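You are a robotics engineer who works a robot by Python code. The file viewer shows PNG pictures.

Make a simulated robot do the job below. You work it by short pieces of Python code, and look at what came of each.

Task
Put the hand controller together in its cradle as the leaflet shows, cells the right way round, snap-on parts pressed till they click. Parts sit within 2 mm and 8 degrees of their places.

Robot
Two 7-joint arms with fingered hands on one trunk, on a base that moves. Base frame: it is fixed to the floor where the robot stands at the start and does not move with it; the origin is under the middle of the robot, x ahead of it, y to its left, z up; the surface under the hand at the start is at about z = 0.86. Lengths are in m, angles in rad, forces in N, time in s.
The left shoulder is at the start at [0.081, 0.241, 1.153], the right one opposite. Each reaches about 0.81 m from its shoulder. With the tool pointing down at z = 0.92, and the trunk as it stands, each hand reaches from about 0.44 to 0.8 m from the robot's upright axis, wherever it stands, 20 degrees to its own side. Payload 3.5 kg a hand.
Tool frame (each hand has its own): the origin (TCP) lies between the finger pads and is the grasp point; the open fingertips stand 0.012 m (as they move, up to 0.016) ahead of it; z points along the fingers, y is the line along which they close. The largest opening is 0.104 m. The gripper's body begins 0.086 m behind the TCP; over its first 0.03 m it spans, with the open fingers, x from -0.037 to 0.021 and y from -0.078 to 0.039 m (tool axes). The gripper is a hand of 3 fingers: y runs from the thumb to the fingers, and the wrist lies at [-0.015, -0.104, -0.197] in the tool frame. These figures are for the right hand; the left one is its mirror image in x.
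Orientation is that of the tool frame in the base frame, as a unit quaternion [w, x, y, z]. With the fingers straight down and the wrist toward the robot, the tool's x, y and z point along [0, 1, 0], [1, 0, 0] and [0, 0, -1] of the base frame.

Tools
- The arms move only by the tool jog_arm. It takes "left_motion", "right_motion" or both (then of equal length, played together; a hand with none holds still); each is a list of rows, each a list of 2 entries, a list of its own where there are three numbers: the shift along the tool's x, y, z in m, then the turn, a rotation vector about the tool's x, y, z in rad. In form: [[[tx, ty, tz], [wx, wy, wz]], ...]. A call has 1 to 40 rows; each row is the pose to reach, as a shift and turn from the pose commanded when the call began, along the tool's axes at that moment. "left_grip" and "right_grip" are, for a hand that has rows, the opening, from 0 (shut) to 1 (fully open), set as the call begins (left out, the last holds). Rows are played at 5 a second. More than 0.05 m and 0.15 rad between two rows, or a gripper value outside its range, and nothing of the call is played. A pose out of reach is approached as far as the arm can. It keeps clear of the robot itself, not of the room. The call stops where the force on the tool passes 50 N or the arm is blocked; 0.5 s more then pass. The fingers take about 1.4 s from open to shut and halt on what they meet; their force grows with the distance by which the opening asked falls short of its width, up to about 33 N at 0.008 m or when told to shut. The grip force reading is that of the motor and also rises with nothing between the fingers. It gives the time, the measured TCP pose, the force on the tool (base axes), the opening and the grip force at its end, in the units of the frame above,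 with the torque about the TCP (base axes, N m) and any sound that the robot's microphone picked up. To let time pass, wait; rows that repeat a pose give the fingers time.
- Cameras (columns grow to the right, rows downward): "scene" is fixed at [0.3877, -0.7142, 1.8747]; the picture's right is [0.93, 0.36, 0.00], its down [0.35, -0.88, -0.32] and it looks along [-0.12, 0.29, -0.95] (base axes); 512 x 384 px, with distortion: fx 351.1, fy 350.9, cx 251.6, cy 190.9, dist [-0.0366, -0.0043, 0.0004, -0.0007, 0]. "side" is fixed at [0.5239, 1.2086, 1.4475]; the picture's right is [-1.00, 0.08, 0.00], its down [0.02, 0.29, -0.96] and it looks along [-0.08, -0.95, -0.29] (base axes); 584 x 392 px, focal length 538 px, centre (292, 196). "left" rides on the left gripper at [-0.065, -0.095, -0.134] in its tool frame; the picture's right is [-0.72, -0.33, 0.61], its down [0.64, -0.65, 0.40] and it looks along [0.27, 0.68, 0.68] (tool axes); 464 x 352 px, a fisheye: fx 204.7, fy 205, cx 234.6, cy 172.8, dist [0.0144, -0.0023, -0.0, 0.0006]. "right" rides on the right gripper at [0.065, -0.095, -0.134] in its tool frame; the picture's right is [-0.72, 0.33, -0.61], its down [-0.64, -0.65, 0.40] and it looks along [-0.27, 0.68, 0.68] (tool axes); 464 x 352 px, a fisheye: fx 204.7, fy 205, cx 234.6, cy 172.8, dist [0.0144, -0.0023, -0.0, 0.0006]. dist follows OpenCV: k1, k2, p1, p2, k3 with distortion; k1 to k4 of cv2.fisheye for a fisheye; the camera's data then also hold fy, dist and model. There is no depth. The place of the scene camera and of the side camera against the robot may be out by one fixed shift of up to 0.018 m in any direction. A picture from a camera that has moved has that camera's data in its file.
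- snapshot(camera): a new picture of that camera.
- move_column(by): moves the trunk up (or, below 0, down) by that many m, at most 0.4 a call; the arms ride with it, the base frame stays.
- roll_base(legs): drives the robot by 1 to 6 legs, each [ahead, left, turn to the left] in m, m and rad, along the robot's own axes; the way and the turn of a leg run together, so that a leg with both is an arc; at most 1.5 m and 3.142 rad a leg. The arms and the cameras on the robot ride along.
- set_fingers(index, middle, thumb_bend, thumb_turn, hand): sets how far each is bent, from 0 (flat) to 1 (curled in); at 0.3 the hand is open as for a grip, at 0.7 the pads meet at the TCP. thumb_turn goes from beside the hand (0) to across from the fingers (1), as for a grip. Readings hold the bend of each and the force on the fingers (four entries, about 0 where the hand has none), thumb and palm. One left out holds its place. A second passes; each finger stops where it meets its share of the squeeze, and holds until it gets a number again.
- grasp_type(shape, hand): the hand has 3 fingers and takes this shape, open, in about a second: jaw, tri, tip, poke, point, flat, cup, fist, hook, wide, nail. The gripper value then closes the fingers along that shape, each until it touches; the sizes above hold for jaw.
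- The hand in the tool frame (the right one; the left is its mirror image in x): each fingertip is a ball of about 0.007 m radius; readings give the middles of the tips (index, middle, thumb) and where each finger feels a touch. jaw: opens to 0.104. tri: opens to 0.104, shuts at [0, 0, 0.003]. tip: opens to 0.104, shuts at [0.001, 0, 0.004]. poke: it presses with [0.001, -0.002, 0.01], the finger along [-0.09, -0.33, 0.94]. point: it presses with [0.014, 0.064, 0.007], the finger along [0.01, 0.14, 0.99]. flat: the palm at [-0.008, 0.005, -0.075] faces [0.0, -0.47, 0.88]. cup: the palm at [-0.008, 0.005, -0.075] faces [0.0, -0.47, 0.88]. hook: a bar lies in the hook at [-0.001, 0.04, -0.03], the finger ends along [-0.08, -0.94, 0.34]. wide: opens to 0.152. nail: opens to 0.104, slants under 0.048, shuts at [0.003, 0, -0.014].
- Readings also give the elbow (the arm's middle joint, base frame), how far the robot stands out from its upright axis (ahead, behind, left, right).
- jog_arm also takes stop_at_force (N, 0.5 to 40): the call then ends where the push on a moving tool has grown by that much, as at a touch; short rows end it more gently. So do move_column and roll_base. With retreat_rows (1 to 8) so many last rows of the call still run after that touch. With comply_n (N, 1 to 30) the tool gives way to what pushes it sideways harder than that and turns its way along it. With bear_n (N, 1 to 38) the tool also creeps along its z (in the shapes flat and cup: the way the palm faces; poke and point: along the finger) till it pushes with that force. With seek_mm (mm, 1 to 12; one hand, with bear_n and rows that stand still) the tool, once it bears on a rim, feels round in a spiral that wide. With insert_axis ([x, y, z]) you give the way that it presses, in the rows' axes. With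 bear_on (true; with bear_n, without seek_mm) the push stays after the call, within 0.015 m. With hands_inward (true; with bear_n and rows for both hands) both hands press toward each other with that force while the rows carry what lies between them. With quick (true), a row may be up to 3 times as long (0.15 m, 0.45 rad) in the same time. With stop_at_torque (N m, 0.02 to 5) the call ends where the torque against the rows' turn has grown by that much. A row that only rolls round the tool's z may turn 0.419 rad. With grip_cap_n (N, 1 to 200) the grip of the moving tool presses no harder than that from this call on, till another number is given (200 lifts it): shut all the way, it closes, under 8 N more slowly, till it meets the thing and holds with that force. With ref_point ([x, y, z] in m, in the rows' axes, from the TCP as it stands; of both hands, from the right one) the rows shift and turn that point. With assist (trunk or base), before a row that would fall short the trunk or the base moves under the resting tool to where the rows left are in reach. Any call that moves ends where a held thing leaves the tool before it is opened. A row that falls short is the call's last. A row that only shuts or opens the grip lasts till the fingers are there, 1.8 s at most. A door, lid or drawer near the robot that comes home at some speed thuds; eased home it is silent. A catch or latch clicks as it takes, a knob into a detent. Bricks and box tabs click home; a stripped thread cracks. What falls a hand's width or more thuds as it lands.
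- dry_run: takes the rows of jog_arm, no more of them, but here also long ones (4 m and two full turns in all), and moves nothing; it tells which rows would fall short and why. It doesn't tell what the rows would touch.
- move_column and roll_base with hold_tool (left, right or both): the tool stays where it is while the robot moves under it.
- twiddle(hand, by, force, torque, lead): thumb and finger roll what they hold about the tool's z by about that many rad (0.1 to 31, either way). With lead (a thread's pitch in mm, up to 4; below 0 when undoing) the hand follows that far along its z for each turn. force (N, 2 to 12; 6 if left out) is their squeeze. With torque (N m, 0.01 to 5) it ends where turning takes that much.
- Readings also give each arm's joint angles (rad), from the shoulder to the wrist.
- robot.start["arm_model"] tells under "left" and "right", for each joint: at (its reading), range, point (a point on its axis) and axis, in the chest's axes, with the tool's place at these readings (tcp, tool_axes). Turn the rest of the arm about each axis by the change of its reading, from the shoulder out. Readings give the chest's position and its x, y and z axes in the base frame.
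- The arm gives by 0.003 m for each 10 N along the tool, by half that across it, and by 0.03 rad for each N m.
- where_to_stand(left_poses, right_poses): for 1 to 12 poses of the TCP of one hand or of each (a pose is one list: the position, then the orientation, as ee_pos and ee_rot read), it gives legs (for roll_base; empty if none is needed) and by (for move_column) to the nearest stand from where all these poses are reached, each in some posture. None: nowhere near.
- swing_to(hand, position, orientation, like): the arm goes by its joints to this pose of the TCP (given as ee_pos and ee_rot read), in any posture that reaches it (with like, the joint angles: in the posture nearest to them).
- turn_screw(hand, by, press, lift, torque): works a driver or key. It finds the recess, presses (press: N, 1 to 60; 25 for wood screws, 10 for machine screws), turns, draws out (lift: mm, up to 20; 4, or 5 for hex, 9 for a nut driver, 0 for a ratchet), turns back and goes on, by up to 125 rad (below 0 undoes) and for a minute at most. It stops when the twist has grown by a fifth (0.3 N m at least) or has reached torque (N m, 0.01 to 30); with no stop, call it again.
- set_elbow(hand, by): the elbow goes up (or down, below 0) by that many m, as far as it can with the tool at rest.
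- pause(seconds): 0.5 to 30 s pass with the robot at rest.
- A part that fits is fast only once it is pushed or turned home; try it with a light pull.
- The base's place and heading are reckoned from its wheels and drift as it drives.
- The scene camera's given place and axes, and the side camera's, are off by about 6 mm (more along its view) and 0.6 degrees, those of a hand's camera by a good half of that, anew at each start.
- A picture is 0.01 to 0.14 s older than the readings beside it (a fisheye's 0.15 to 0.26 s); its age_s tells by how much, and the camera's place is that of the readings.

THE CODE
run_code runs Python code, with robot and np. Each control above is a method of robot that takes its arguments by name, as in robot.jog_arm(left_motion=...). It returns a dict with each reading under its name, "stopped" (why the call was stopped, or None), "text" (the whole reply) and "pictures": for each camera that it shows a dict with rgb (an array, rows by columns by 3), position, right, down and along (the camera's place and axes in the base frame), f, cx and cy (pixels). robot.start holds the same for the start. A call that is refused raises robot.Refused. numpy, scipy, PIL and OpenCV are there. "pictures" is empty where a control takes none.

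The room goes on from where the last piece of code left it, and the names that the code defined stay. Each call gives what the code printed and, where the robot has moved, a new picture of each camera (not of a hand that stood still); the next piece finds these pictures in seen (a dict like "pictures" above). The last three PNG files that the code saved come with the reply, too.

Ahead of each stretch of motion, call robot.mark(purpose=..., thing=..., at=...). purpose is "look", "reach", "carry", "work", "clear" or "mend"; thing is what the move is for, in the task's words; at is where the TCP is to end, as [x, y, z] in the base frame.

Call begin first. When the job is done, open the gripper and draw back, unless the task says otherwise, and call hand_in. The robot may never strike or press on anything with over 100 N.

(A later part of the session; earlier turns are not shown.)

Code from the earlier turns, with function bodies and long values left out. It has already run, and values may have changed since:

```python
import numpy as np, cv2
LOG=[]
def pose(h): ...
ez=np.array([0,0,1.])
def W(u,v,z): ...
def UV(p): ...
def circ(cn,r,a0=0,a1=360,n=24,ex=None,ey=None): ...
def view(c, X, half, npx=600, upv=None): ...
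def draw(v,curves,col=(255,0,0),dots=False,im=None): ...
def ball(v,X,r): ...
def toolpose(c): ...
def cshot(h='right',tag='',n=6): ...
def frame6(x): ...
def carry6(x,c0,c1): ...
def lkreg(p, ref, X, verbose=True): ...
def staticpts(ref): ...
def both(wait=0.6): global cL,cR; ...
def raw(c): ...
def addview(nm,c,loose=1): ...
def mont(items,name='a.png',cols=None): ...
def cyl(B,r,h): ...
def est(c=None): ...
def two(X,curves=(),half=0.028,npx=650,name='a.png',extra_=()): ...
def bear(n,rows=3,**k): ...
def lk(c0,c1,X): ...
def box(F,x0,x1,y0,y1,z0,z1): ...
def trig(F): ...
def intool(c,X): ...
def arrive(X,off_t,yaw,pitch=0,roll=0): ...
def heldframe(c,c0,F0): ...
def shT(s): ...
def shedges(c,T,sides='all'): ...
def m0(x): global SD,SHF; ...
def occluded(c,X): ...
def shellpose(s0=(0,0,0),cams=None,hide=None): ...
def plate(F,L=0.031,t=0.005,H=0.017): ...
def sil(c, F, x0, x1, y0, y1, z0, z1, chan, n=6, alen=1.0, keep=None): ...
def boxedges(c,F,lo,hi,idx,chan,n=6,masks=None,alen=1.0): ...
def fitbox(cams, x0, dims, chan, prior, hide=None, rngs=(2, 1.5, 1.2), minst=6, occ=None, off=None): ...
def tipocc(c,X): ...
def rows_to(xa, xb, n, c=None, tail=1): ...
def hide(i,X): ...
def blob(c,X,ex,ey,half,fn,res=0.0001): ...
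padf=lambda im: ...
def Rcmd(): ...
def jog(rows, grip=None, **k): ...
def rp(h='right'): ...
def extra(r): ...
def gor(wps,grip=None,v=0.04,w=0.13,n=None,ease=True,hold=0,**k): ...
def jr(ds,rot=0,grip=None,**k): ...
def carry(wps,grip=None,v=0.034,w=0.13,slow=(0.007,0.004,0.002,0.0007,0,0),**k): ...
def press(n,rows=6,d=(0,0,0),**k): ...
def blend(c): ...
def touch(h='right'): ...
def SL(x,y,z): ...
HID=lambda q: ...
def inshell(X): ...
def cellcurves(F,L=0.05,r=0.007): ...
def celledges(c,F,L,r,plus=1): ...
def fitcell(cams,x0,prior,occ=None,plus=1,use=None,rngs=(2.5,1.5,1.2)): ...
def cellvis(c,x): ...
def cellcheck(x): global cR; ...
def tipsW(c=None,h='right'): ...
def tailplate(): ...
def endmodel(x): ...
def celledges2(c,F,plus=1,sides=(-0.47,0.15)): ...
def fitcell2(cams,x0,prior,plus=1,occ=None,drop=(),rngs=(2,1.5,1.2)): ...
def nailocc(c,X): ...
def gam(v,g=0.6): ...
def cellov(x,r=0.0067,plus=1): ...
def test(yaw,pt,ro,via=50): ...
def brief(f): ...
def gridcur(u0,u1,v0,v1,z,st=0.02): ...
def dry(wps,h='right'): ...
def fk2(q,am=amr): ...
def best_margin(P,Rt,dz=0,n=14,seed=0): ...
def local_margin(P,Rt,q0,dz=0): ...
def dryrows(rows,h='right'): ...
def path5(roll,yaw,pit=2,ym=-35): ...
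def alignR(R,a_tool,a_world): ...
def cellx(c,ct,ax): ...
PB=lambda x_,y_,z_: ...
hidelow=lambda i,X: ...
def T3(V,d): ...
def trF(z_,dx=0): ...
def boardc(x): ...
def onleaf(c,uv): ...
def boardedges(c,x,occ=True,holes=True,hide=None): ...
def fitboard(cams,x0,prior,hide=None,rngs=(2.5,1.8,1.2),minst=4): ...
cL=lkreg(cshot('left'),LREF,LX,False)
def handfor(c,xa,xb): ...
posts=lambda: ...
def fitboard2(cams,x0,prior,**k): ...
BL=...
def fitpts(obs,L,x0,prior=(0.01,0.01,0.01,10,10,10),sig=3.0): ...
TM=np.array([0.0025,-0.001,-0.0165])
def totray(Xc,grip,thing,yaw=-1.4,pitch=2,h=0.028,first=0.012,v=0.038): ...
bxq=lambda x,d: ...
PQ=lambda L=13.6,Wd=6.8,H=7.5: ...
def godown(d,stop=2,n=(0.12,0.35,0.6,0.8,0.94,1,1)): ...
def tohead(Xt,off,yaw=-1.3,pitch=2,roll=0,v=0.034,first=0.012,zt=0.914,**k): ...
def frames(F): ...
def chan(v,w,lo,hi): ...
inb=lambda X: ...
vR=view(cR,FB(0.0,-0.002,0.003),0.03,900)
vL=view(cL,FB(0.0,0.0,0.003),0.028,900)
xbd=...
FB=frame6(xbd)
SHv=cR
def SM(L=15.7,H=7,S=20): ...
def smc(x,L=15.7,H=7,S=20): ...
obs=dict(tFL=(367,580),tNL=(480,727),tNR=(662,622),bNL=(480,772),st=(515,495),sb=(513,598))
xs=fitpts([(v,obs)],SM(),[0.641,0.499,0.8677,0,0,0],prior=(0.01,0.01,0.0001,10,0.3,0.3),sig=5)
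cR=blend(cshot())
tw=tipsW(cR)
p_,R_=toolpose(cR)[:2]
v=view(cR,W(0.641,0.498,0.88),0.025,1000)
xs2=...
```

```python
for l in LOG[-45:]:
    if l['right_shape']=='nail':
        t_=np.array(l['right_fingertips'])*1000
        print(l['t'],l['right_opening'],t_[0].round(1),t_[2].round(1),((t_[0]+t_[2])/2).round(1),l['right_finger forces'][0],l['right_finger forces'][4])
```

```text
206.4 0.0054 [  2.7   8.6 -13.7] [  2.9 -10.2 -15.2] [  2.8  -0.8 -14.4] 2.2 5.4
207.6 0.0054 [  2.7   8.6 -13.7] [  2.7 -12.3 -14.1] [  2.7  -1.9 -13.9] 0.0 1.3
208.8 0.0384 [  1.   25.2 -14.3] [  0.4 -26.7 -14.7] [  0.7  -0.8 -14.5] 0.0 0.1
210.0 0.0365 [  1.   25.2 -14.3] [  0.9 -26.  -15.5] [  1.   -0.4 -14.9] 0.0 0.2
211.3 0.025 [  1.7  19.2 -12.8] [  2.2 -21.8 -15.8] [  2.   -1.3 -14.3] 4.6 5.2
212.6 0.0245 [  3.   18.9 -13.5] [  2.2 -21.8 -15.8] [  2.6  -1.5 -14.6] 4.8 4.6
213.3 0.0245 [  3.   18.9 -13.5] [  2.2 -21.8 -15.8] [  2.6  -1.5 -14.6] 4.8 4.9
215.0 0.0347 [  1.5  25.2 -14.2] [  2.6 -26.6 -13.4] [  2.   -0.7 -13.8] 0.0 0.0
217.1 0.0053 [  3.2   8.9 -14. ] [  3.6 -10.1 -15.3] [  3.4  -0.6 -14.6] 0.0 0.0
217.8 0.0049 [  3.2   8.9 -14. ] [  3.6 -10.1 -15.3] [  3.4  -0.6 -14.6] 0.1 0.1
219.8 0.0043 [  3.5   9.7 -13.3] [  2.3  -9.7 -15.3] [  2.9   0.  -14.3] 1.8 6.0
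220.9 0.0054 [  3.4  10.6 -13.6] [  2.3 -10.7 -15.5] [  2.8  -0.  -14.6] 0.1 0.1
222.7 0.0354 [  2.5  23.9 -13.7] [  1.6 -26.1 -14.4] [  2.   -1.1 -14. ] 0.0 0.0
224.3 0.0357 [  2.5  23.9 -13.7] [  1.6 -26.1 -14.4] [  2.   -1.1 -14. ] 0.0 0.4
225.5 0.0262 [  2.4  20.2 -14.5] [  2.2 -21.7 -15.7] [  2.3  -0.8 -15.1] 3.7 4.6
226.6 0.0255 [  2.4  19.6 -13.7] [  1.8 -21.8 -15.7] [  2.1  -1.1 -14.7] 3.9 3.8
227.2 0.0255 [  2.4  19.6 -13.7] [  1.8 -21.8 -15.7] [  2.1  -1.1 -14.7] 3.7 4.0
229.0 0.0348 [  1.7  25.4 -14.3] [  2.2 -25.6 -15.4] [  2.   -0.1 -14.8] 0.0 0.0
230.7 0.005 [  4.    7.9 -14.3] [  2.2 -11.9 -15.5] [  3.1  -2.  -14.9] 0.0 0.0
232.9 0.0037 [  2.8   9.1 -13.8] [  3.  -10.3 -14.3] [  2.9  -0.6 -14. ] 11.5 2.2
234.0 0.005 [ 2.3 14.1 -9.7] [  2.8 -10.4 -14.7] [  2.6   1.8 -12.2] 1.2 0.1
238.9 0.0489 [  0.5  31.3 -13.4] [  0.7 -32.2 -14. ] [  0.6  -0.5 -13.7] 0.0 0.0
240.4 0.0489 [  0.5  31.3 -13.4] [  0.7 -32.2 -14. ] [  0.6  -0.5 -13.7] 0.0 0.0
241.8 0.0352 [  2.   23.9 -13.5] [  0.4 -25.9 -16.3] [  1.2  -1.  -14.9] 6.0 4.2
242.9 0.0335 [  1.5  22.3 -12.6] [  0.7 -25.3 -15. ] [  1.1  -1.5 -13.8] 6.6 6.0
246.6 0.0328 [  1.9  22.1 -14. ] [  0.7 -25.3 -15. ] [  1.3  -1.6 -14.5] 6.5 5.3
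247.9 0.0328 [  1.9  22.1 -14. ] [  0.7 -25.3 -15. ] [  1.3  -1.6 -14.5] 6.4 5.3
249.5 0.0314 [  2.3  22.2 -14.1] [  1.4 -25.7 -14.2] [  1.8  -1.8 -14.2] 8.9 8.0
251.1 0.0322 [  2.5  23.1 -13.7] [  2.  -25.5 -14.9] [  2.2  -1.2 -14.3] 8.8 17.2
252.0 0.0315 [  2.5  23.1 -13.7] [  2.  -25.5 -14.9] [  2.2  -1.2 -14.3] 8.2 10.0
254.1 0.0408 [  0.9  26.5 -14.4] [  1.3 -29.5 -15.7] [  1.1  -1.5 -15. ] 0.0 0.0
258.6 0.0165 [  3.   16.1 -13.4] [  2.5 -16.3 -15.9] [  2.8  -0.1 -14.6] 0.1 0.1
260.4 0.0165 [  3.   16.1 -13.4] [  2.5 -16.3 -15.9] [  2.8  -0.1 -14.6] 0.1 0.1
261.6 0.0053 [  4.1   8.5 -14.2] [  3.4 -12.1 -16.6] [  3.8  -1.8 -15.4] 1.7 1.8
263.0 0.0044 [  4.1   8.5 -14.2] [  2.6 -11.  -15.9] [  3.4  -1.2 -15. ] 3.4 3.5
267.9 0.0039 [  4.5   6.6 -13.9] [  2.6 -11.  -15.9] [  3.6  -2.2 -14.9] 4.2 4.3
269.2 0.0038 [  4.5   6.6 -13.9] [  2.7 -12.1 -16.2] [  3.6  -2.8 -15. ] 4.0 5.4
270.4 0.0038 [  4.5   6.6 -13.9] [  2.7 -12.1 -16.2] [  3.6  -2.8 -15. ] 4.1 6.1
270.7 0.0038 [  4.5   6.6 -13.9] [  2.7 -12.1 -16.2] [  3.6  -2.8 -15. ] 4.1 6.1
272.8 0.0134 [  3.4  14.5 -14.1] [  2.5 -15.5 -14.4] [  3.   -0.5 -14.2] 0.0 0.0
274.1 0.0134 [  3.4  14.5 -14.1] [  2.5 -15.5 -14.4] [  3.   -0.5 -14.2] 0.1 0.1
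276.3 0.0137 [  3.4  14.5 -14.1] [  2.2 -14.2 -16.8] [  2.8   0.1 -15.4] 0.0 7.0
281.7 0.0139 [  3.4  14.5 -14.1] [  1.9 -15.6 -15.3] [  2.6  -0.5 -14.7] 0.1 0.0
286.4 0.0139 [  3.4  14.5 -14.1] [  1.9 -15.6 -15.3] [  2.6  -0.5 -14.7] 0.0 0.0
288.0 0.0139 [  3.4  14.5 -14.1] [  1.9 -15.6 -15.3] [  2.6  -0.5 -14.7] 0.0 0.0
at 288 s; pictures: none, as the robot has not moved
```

```python
robot.mark(purpose='reach',thing='stick module',at=[float(a) for a in pose('right')[0]+W(0.0005,0.0006,0.0007)])
r=jr([(0.0005,0.0006,0.0007)]*5,grip=0.0,grip_cap_n=6)
touch()
cR=blend(cshot()); SG2=cR
tw=tipsW(cR); print([UV(t).round(4) for t in tw]); p_,R_=toolpose(cR)[:2]; print(UV(p_+R_@TM))
v=view(cR,W(0.641,0.496,0.88),0.025,1000)
mont([draw(gam(v,0.7),smc(xs2,S=19)+[ball(v,t,0.007) for t in (tw[0],tw[2])])],'a.png')
```

```text
t 289.5 uvz [0.6439 0.4988 0.87  ] ang [-1.   0.   2.1] F [-0.5 -0.3 -0.3] open 0.0003 ff 4.1 0.0 4.1 
   touch [[0.0034, -0.0003, -0.0142], None, [0.0041, -0.0033, -0.0135]] tips [0.0054, 0.0043, -0.0128] [0.0028, -0.0108, -0.016] 
[array([0.6387, 0.5015, 0.8846]), array([0.6523, 0.4914, 0.9246]), array([0.641 , 0.4863, 0.8872])]
[0.6415 0.4961 0.8861]
at 290 s; pictures: scene, right, side, a.png
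```

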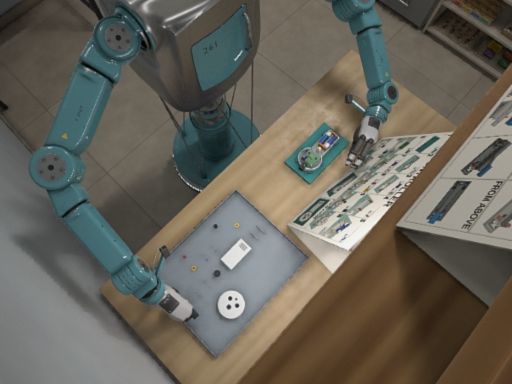

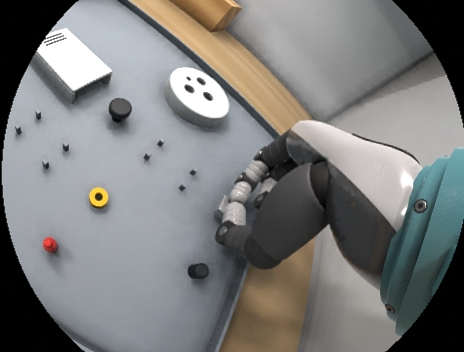

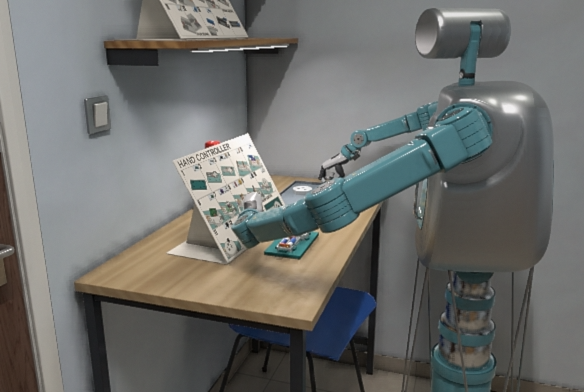

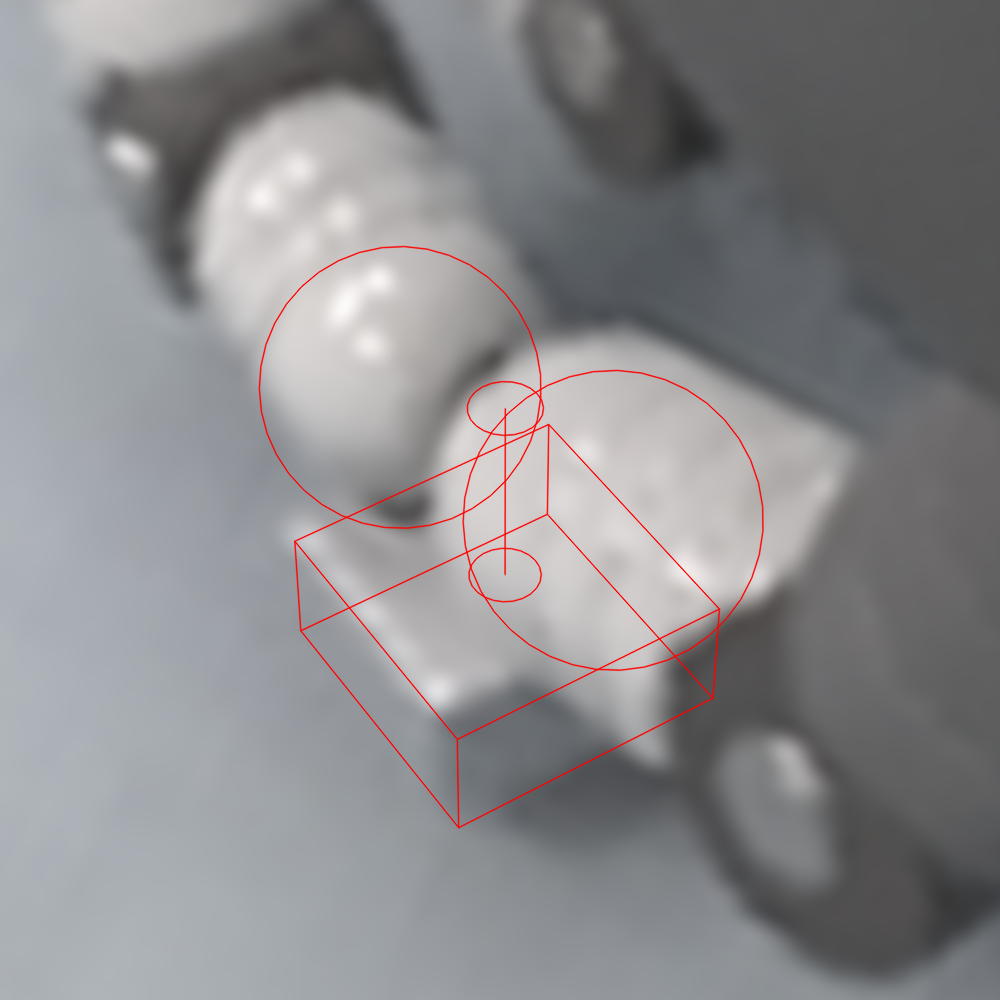

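```python
robot.mark(purpose='carry',thing='stick module',at=[float(a) for a in FB(0.0112,0,0.002)])
r=jr([(0,0,0.002),(0,0,0.006),(0,0,0.011),(0,0,0.016),(0,0,0.019),(0,0,0.02),(0,0,0.02)])
touch()
cR=blend(cshot()); SG3=cR
tw=tipsW(cR); p_,R_=toolpose(cR)[:2]; Xm=p_+R_@TM; print(UV(Xm))
v=view(cR,Xm-ez*0.007,0.02,1000)
mont([gam(v,0.7)],'a.png')
```

```text
t 291.3 uvz [0.6458 0.4978 0.8876] ang [-1.   0.   2.1] F [ 0.6 -0.6  0.4] open 0.0003 ff 4.8 0.0 4.7 
   touch [[0.003, -0.001, -0.014], None, [0.0033, -0.0034, -0.0141]] tips [0.0041, 0.0047, -0.0125] [0.0021, -0.0096, -0.0148] 
[0.6433 0.4961 0.9038]
at 291 s; pictures: scene, right, side, a.png
```

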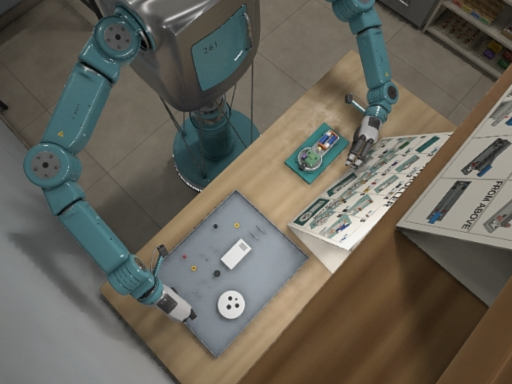

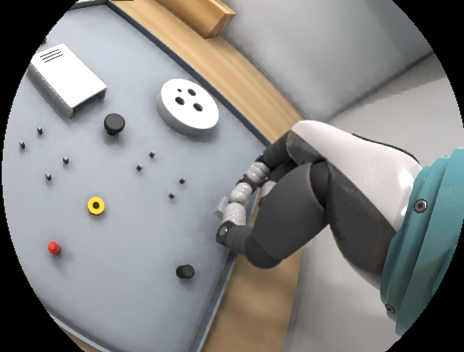

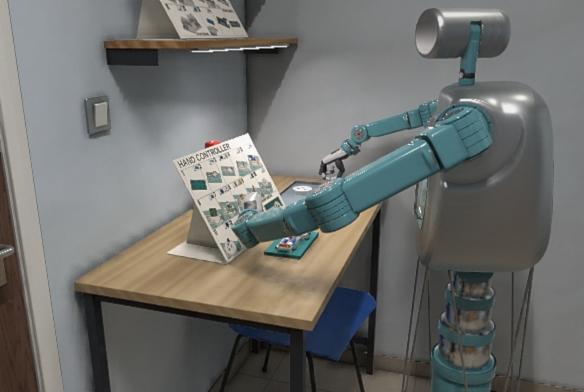

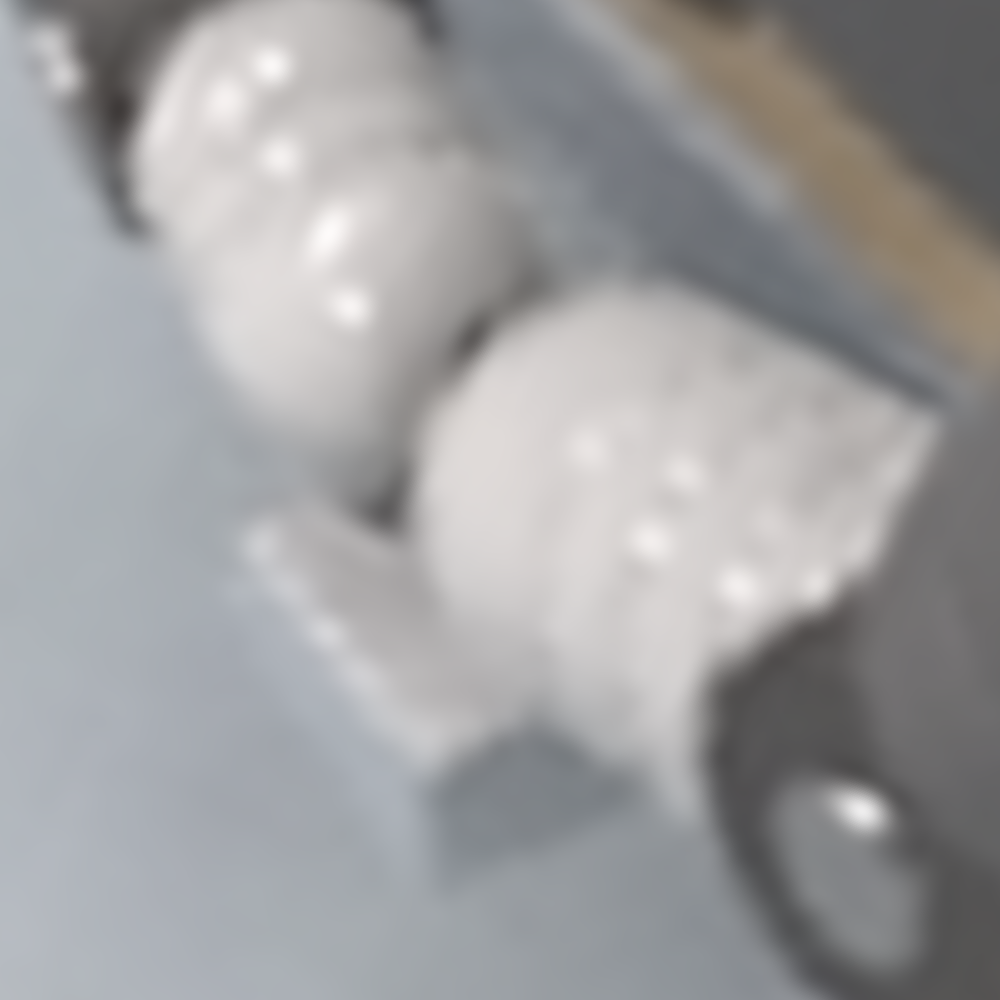

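```python
u_=UV(Xm)
xs3=fitpts([(v,dict(tFL=(243,540),tNL=(425,782),bNL=(440,890)))],SM(S=19),[u_[0]-0.0007,u_[1]-0.001,u_[2]-0.0180,0,0,0],prior=(0.001,0.001,0.0007,5,5,5),sig=6)
F_=frame6(xs3); print('stem at grip',UV(F_(0,0,0.018)), intool(cR,F_(0,0,0.018)), intool(cR,F_(0,0,0)))
mont([draw(gam(v,0.7),smc(xs3,S=19))],'a.png')
```

```text
pts fit [ 0.6433  0.4952  0.8858 -3.0597 -2.2658 -3.0684] res [-2, -2, 2, -2, 0, 5]
stem at grip [0.6426 0.4962 0.9038] [ 0.0032 -0.0009 -0.0165] [ 0.0025 -0.0025  0.0014]
at 291 s; pictures: a.png
```

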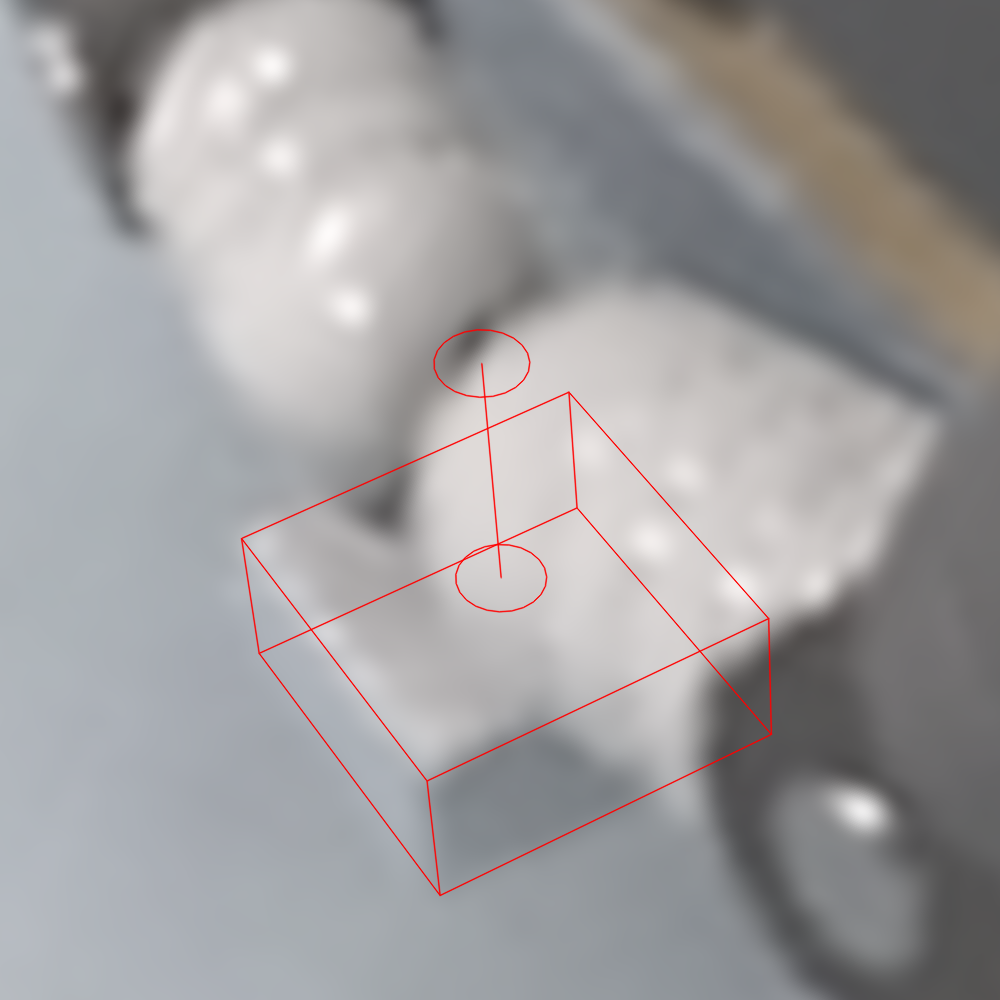

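```python
offs=intool(cR,F_(0,0,0))
r=tohead(FB(0.0112,0.0005,0.011),offs,yaw=-0.5,pitch=2.5,first=0.008,v=0.032)
touch(); both(0)
Fh=heldframe(cR,SG3,frame6(xs3)); print(inb(Fh(0,0,0)),inb(Fh(0,0,0.018)))
vR=view(cR,FB(0.008,0,0.012),0.024,900); vL=view(cL,FB(0.011,0,0.013),0.022,900)
mont([gam(vR,0.8),gam(vL,0.8)],'a.png',cols=2)
```

```text
t 296.7 uvz [0.1055 0.4738 0.9028] ang [-0.7  0.2  2.7] F [0.3 0.4 0.2] open 0.0003 ff 4.9 0.0 4.9 
   touch [[0.004, 0.0003, -0.014], None, [0.0031, -0.0042, -0.0145]] tips [0.0041, 0.0047, -0.0125] [0.0029, -0.01, -0.0143] 
reg n 50 rms px 0.10 d [ 0.8 -0.9  0.8 -1.6  1.2 -0.3] tcp [0.1053 0.4747 0.9029]
   reg ang [-0.7   0.07  2.63] cam [0.1048 0.4735 0.9025]
Traceback (most recent call last):
  File "code205", line 4, in <module>
    Fh=heldframe(cR,SG3,frame6(xs3)); print(inb(Fh(0,0,0)),inb(Fh(0,0,0.018)))
                                                ~~^^^^^^^
TypeError: 'numpy.ndarray' object is not callable
at 297 s; pictures: scene, right, side
```

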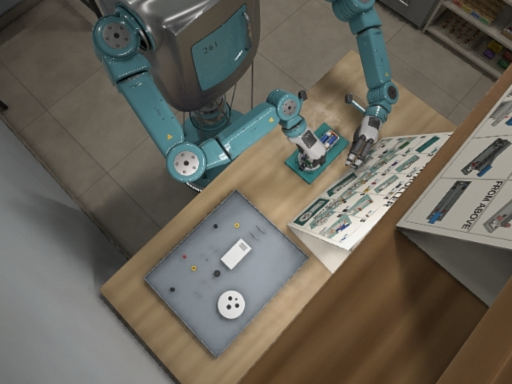

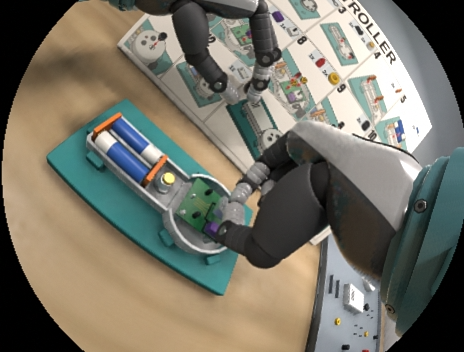

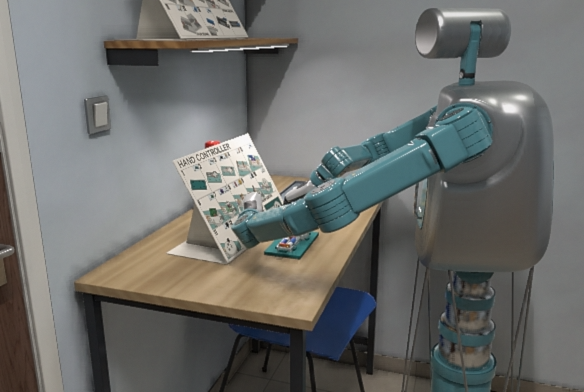

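```python
print(brief(heldframe)); print(brief(handfor)); print(brief(rows_to)); print(brief(carry6))
vR=view(cR,FB(0.008,0,0.012),0.024,900); vL=view(cL,FB(0.011,0,0.013),0.022,900)
mont([gam(vR,0.8),gam(vL,0.8)],'a.png',cols=2)
```

```text
toolpose + NULL c0 (1) unpack_sequence =p0, R0; toolpose + NULL c (1) unpack_sequence =p, R; R, R0 T @ =D, p; D, F0 O p0 - @ + =O, D; F0 R @ =Rm; np r_ UV + NULL O (1) Rot from_matrix + NULL|self np array + NULL|self eu ev ez <LIS3> (1) Rm @ (1) as_euler + NULL|self 'zyx' True ('degrees',) (2) <TUP2> [] RET;
toolpose + NULL c (1) unpack_sequence =p, R; frame6 + NULL xa (1) frame6 + NULL xb (1) =Fb, Fa; Fb R Fa R T @ =D; Fb O D, p Fa O - @ + D, R @ <TUP2> RET;
toolpose + NULL c pop_jump_if_not_none:to L1 cR jump_forward:to L2 c (1) unpack_sequence =p, R; frame6 + NULL xa (1) =Fa; <LIS0> =out; list + NULL np arange + NULL|self 1 n 1 + (2) n / (1) 1 <LIS1> tail * + get_iter for_iter:to L6 =t; n 3 compare_op:bool(>) pop_jump_if_false:to L4 t, t * 3 2 t * - * jump_forward:to L5 t =t; frame6 + NULL np array + NULL|self xa None 6 binary_slice (1) 1 t - * np array + NULL|self xb None 6 binary_slice (1) t * + (1) =Fb, Fb; R Fa R T @ =D, out; append + NULL|self torow + NULL p, R Fb O D, p Fa O - @ + D, R @ (4) (1) ; jump_backward:to L3 end_for ; out RET;
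toolpose + NULL c0 (1) unpack_sequence =p0, R0; toolpose + NULL c1 (1) unpack_sequence =p1, R1; frame6 + NULL x (1) =F, R1; R0 T @ =D, p1; D, F O p0 - @ + =O; np array + NULL|self eu ev ez <LIS3> (1) D @ F R @ =Rm; np array + NULL|self x float (2) =y; UV + NULL O (1) y None 3 =; Rot from_matrix + NULL|self Rm (1) as_euler + NULL|self 'zyx' True ('degrees',) (2) y 3 6 =; y RET;
at 297 s; pictures: a.png
```

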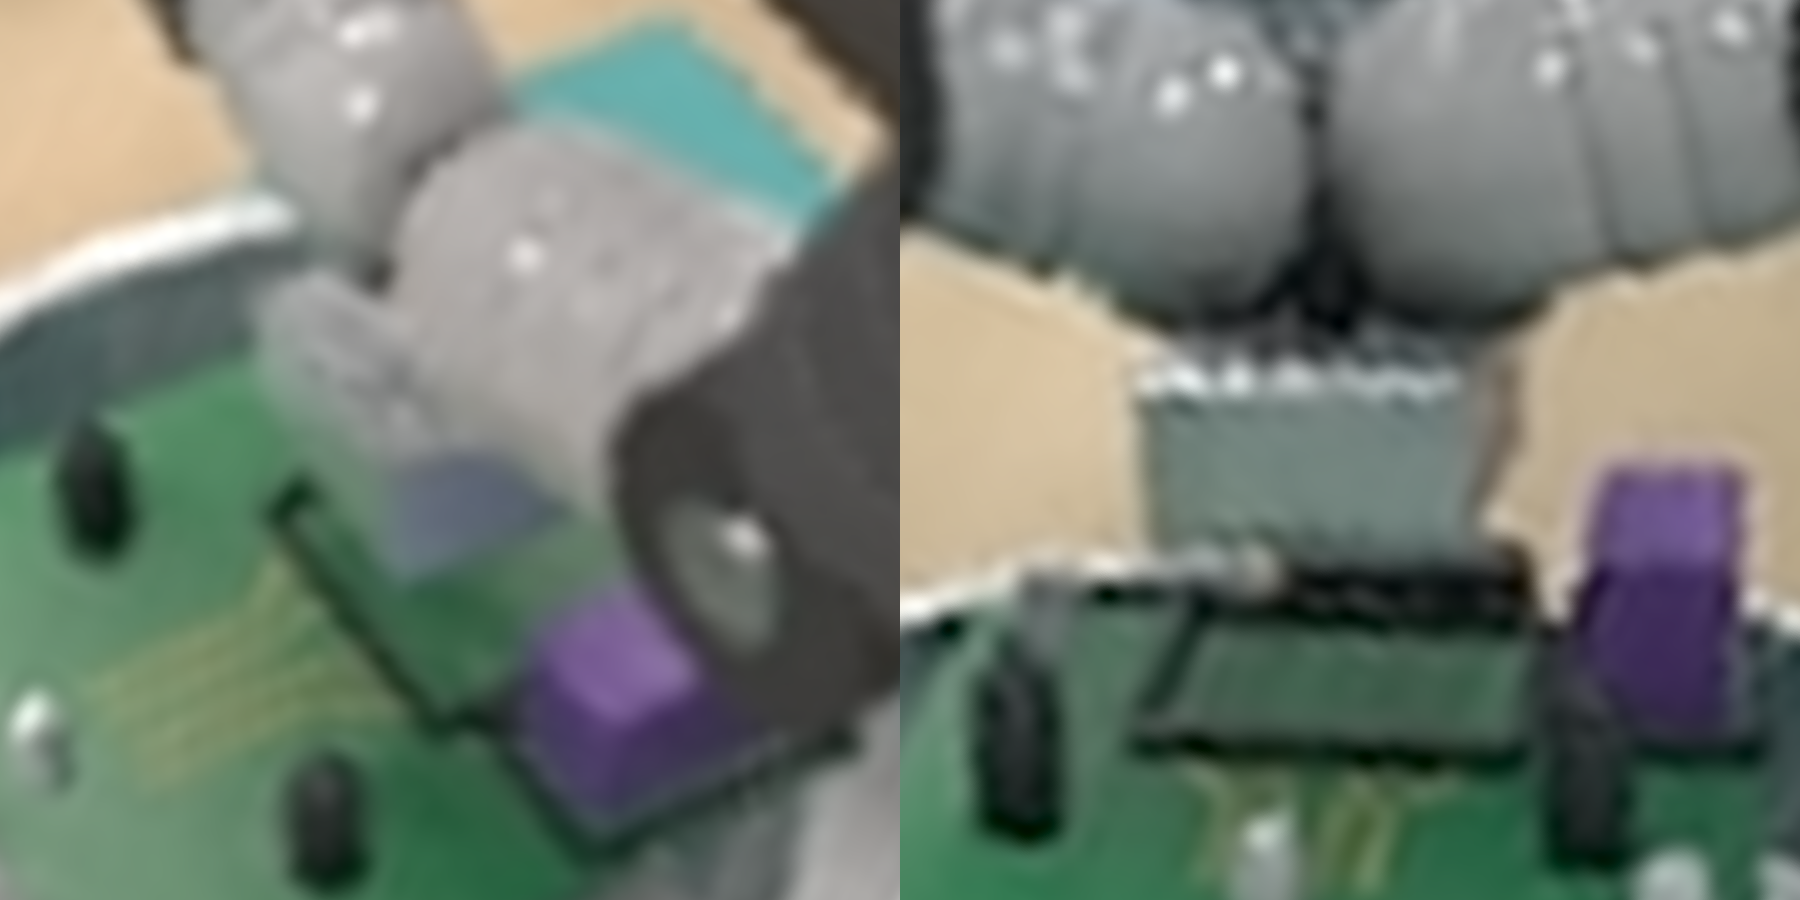

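```python
xh=heldframe(cR,SG3,frame6(xs3)); print(xh, inb(W(*xh[:3])))
for L_,H_ in [(15.7,7),(15.7,8),(15.4,8),(15.4,8.5)]:
    xh1=fitpts([(vR,dict(tFL=(255,305),tNL=(395,478),bNL=(402,585))),(vL,dict(tFL=(237,385),tNL=(565,385),bFL=(255,550),bNL=(570,560),tNR=(620,335)))],SM(L_,H_,19.5),xh,prior=(0.003,0.003,0.003,8,5,5),sig=6)
xbd1=fitpts([(vR,dict(pFb=(98,535),pNb=(328,865),pFt=(92,440),pNt=(325,775),ledt=(35,715),ledb=(45,775),bFL=(270,505),bNL=(435,730))),
 (vL,dict(pFb=(120,820),pNb=(692,850),pFt=(112,665),pNt=(685,690),ledt=(365,830),bFL=(232,738),bNL=(625,752)))],BL,xbd,prior=(0.003,0.003,0.001,3,0.3,0.3),sig=6)
FB1=frame6(xbd1)
xh1=fitpts([(vR,dict(tFL=(255,305),tNL=(395,478),bNL=(402,585))),(vL,dict(tFL=(237,385),tNL=(565,385),bFL=(255,550),bNL=(570,560),tNR=(620,335)))],SM(15.5,8.2,19.5),xh,prior=(0.003,0.003,0.003,8,5,5),sig=6)
cur=frames(FB1)+smc(xh1,15.5,8.2,19.5)
mont([draw(gam(vR,0.8),cur),draw(gam(vL,0.8),cur)],'a.png',cols=2)
```

```text
[ 0.1028  0.4723  0.9014 -2.7278 -2.428  -2.448 ] [10.4193  1.452  11.2671]
pts fit [ 0.101   0.471   0.9011 -4.4738  7.0428 -4.2316] res [11, 1, 5, 13, -9, 6, -3, 10, 0, 2, -11, -8, 3, -24, -3, -3]
pts fit [ 0.1009  0.4711  0.9004 -4.3368  6.3325 -2.8608] res [10, -5, 5, 13, -11, 17, -3, 1, 2, 0, -13, 3, 2, -5, -3, -8]
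pts fit [ 0.1008  0.471   0.9005 -4.4911  6.0867 -2.9017] res [12, -2, 4, 11, -11, 16, 2, 1, 0, 0, -8, 3, 0, -5, -5, -9]
pts fit [ 0.101   0.471   0.9004 -4.4962  4.1661 -3.0793] res [12, -4, 3, 10, -7, 19, 1, -2, -1, -3, -6, 9, 1, 1, -6, -22]
pts fit [ 0.0923  0.4711  0.8902 -0.8552 -0.4132 -0.2803] res [5, 5, 4, 6, -3, 2, 0, 2, -1, -2, 1, 2, 1, 6, 2, 5, -4, 7, -7, 3, -2, -10, 2, -12, -2, -19, 0, -2, -10, 0]
pts fit [ 0.1009  0.4711  0.9004 -4.4613  5.7106 -2.8944] res [11, -4, 4, 11, -10, 18, 0, -1, 0, -1, -9, 5, 1, -2, -4, -12]
at 297 s; pictures: a.png
```

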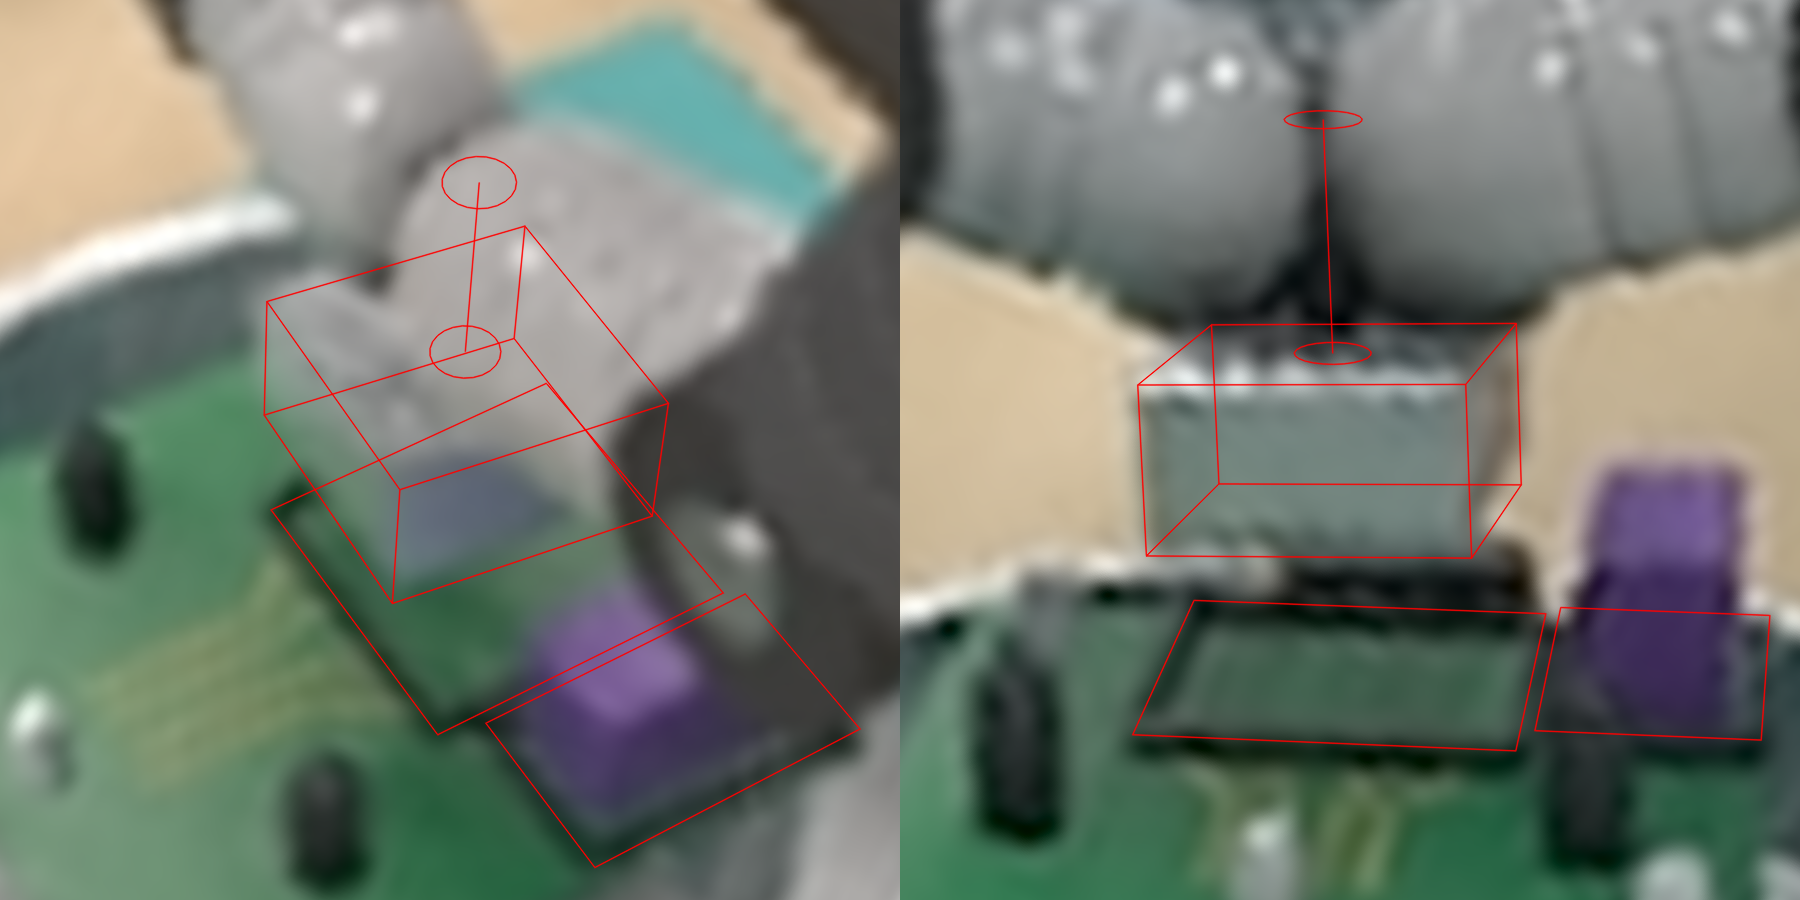

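```python
xbd=(np.array(xbd)+np.array(xbd1))/2; FB=frame6(xbd)
xa=np.array([0.1014,0.4711,0.9005,-4.3,2.0,-2.8]); SHa=cR
u_=UV(FB(0.0112,0,0.0042)); xt=np.array([u_[0],u_[1],u_[2],-1.0,1.5,-0.4]); print(xt)
r=jog(rows_to(xa,xt,4,tail=2),stop_at_force=2.5)
both(0)
xh=heldframe(cR,SHa,frame6(xa)); print(xh,inb(W(*xh[:3])))
vR=view(cR,FB(0.006,0,0.007),0.02,900); vL=view(cL,FB(0.011,0,0.008),0.02,900)
mont([gam(vR,0.8),gam(vL,0.8),draw(gam(vR,0.8),frames(FB)+smc(xh,15.5,8,19.5)),draw(gam(vL,0.8),frames(FB)+smc(xh,15.5,8,19.5))],'a.png',cols=2)
```

```text
[ 0.1035  0.4709  0.8944 -1.      1.5    -0.4   ]
t 298.1 uvz [0.1056 0.4723 0.8962] ang [3.  0.3 4.7] F [ 0.6  0.4 -0.7] open 0.0003 ff 4.9 0.0 4.9 
reg n 50 rms px 0.08 d [-0.6  1.1 -0.1 -1.4  0.7 -1.1] tcp [0.1069 0.4734 0.8962]
   reg ang [2.87 0.33 4.66] cam [0.1063 0.4744 0.897 ]
[ 0.1032  0.4696  0.8936 -0.7785  1.3968 -0.8828] [10.9155 -1.2629  3.4023]
at 298 s; pictures: scene, right, side, a.png
```

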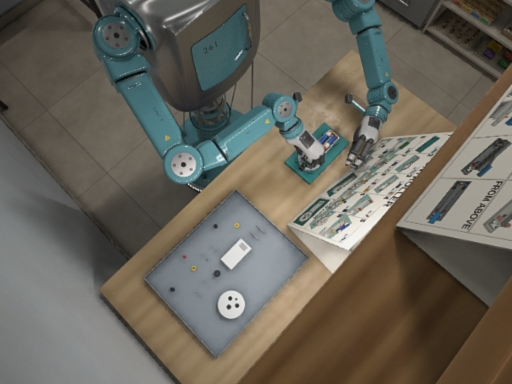

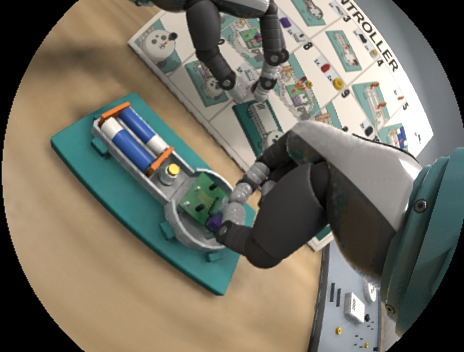

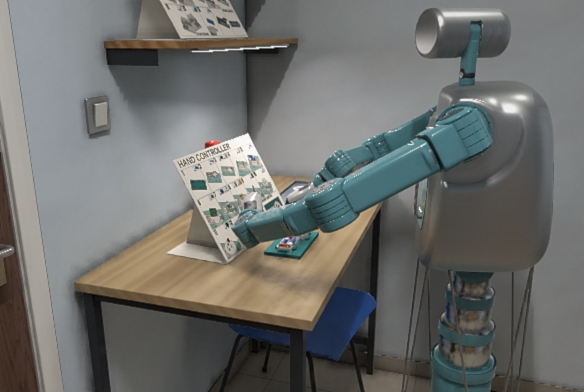

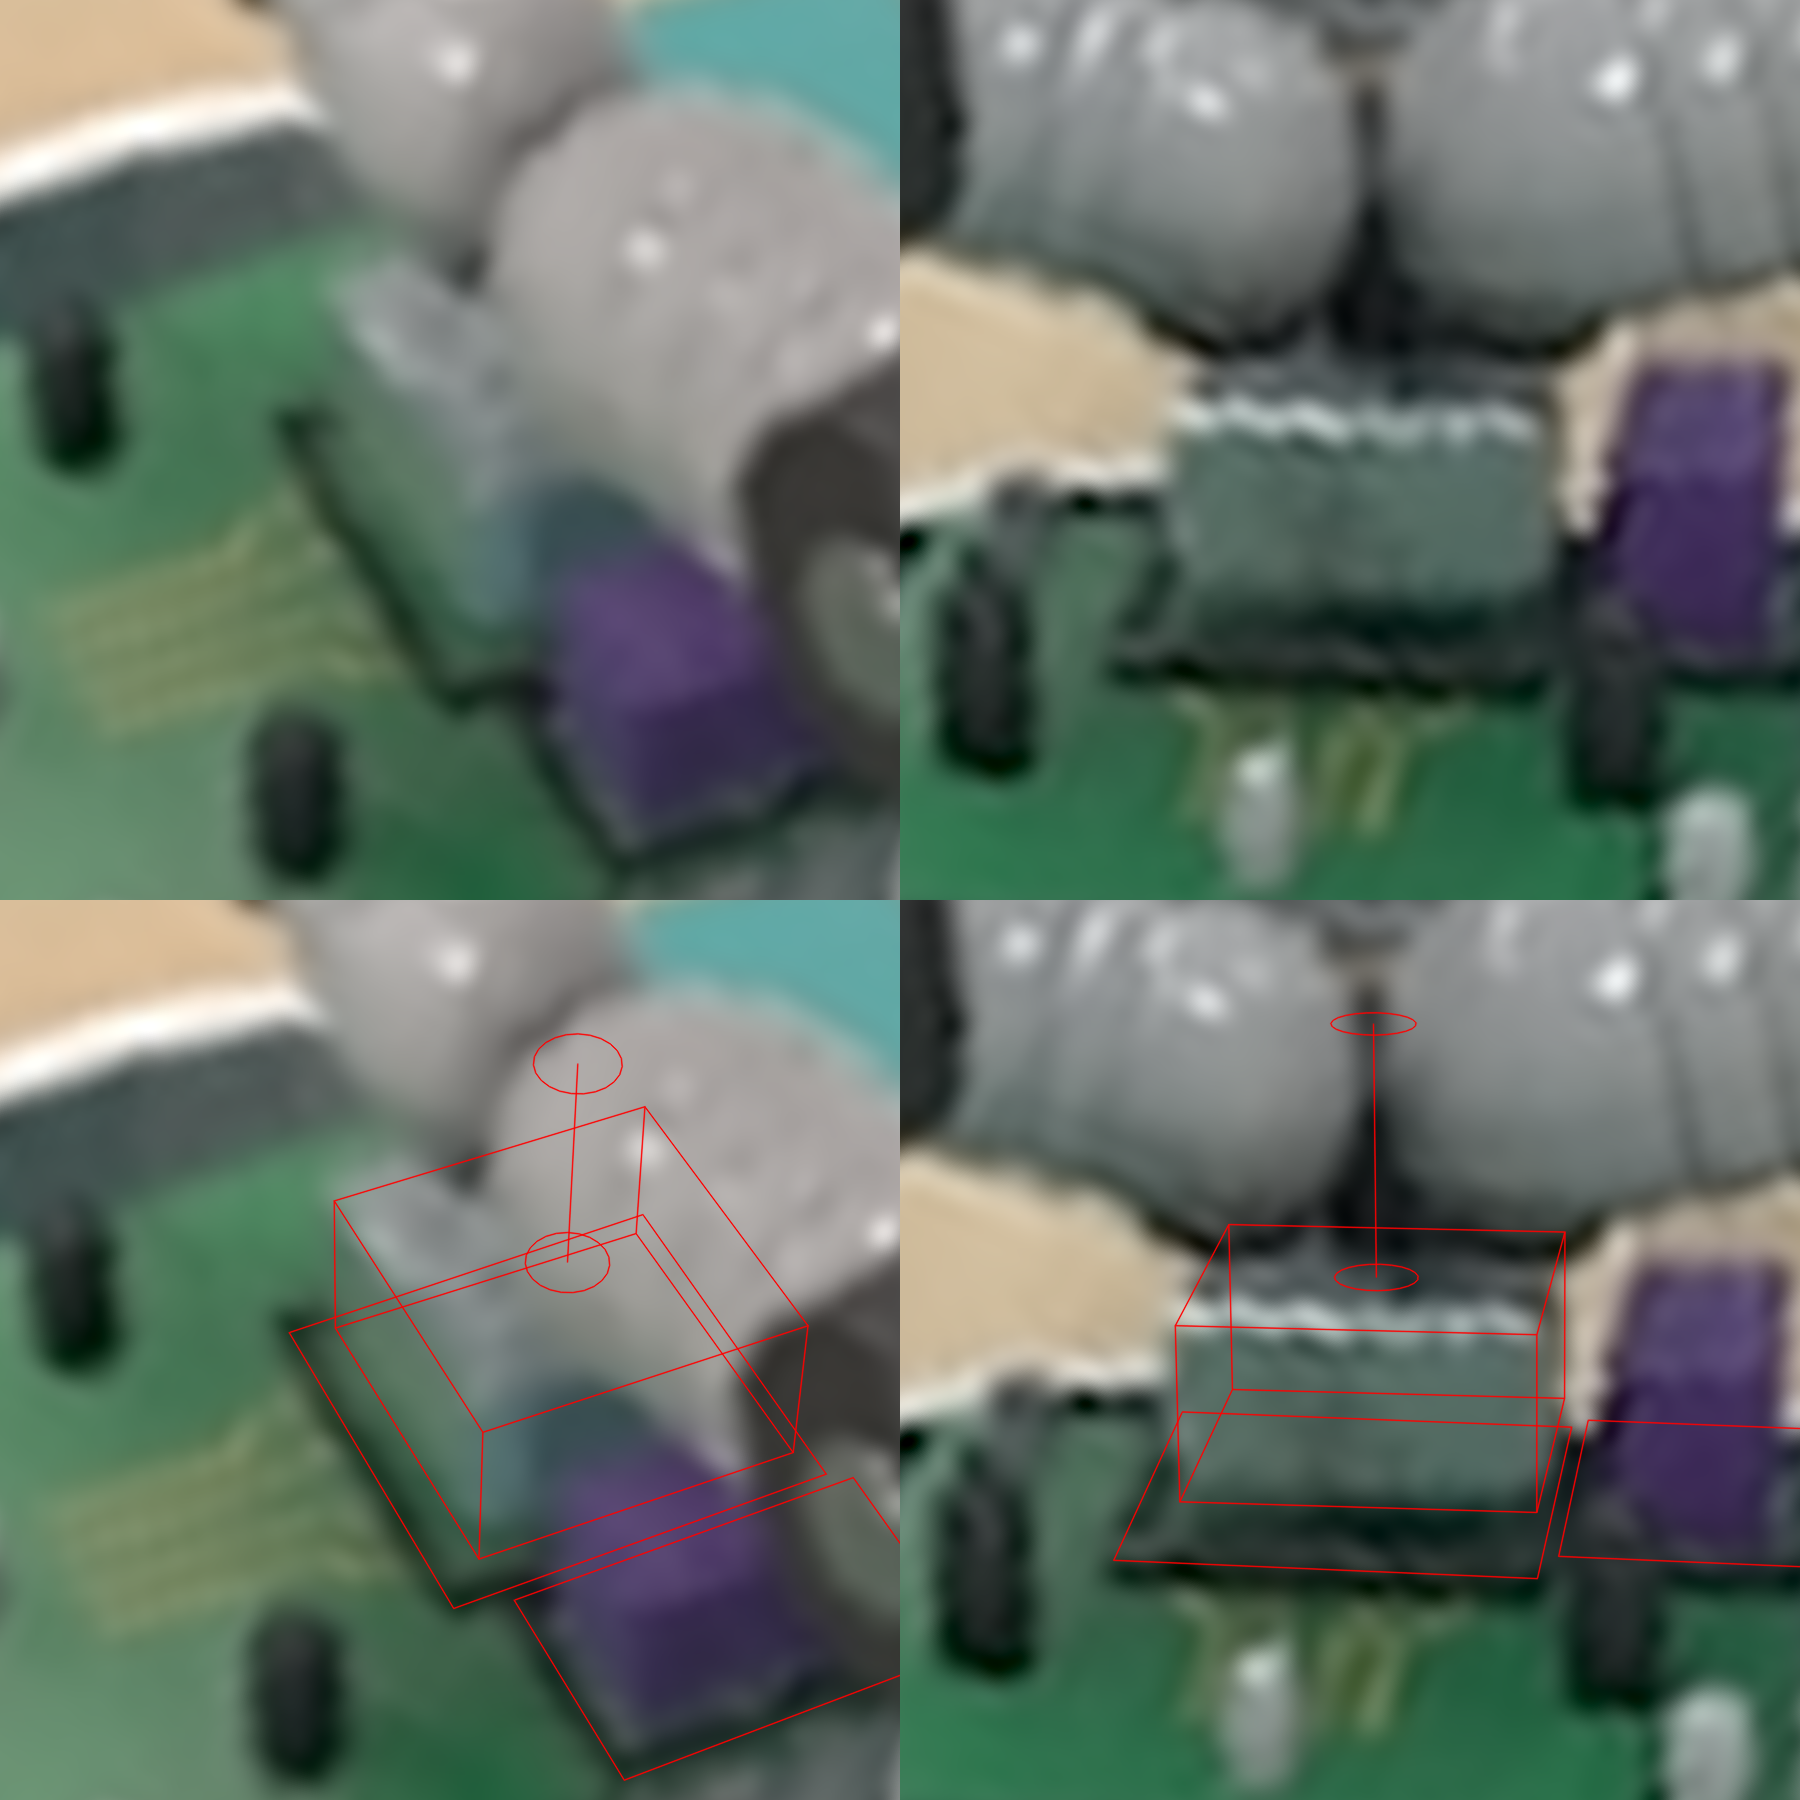

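```python
r=jr([(0.0003,0.0012,-0.0005),(0.0003,0.0013,-0.0012),(0.0003,0.0013,-0.0015),(0.0003,0.0013,-0.0015)],stop_at_force=2.5)
both(0)
xh=heldframe(cR,SHa,frame6(xa)); print(xh,inb(W(*xh[:3])))
vR=view(cR,FB(0.006,0,0.007),0.02,900); vL=view(cL,FB(0.011,0,0.008),0.02,900)
mont([gam(vR,0.8),gam(vL,0.8),draw(gam(vR,0.8),frames(FB)+smc(xh,15.5,8,19.5)),draw(gam(vL,0.8),frames(FB)+smc(xh,15.5,8,19.5))],'a.png',cols=2)
```

```text
t 299.1 uvz [0.1075 0.4732 0.8956] ang [3.  0.3 4.7] F [-0.5  0.1 -0.6] open 0.0003 ff 4.9 0.0 4.8 
reg n 50 rms px 0.09 d [ 0.8  0.1  0.6 -2.   1.6 -0.8] tcp [0.1071 0.4749 0.895 ]
   reg ang [2.85 0.32 4.66] cam [0.1059 0.4744 0.8948]
[ 0.1035  0.4712  0.8924 -0.7936  1.4079 -0.8804] [11.1303  0.3009  2.1974]
at 299 s; pictures: scene, side, a.png
```

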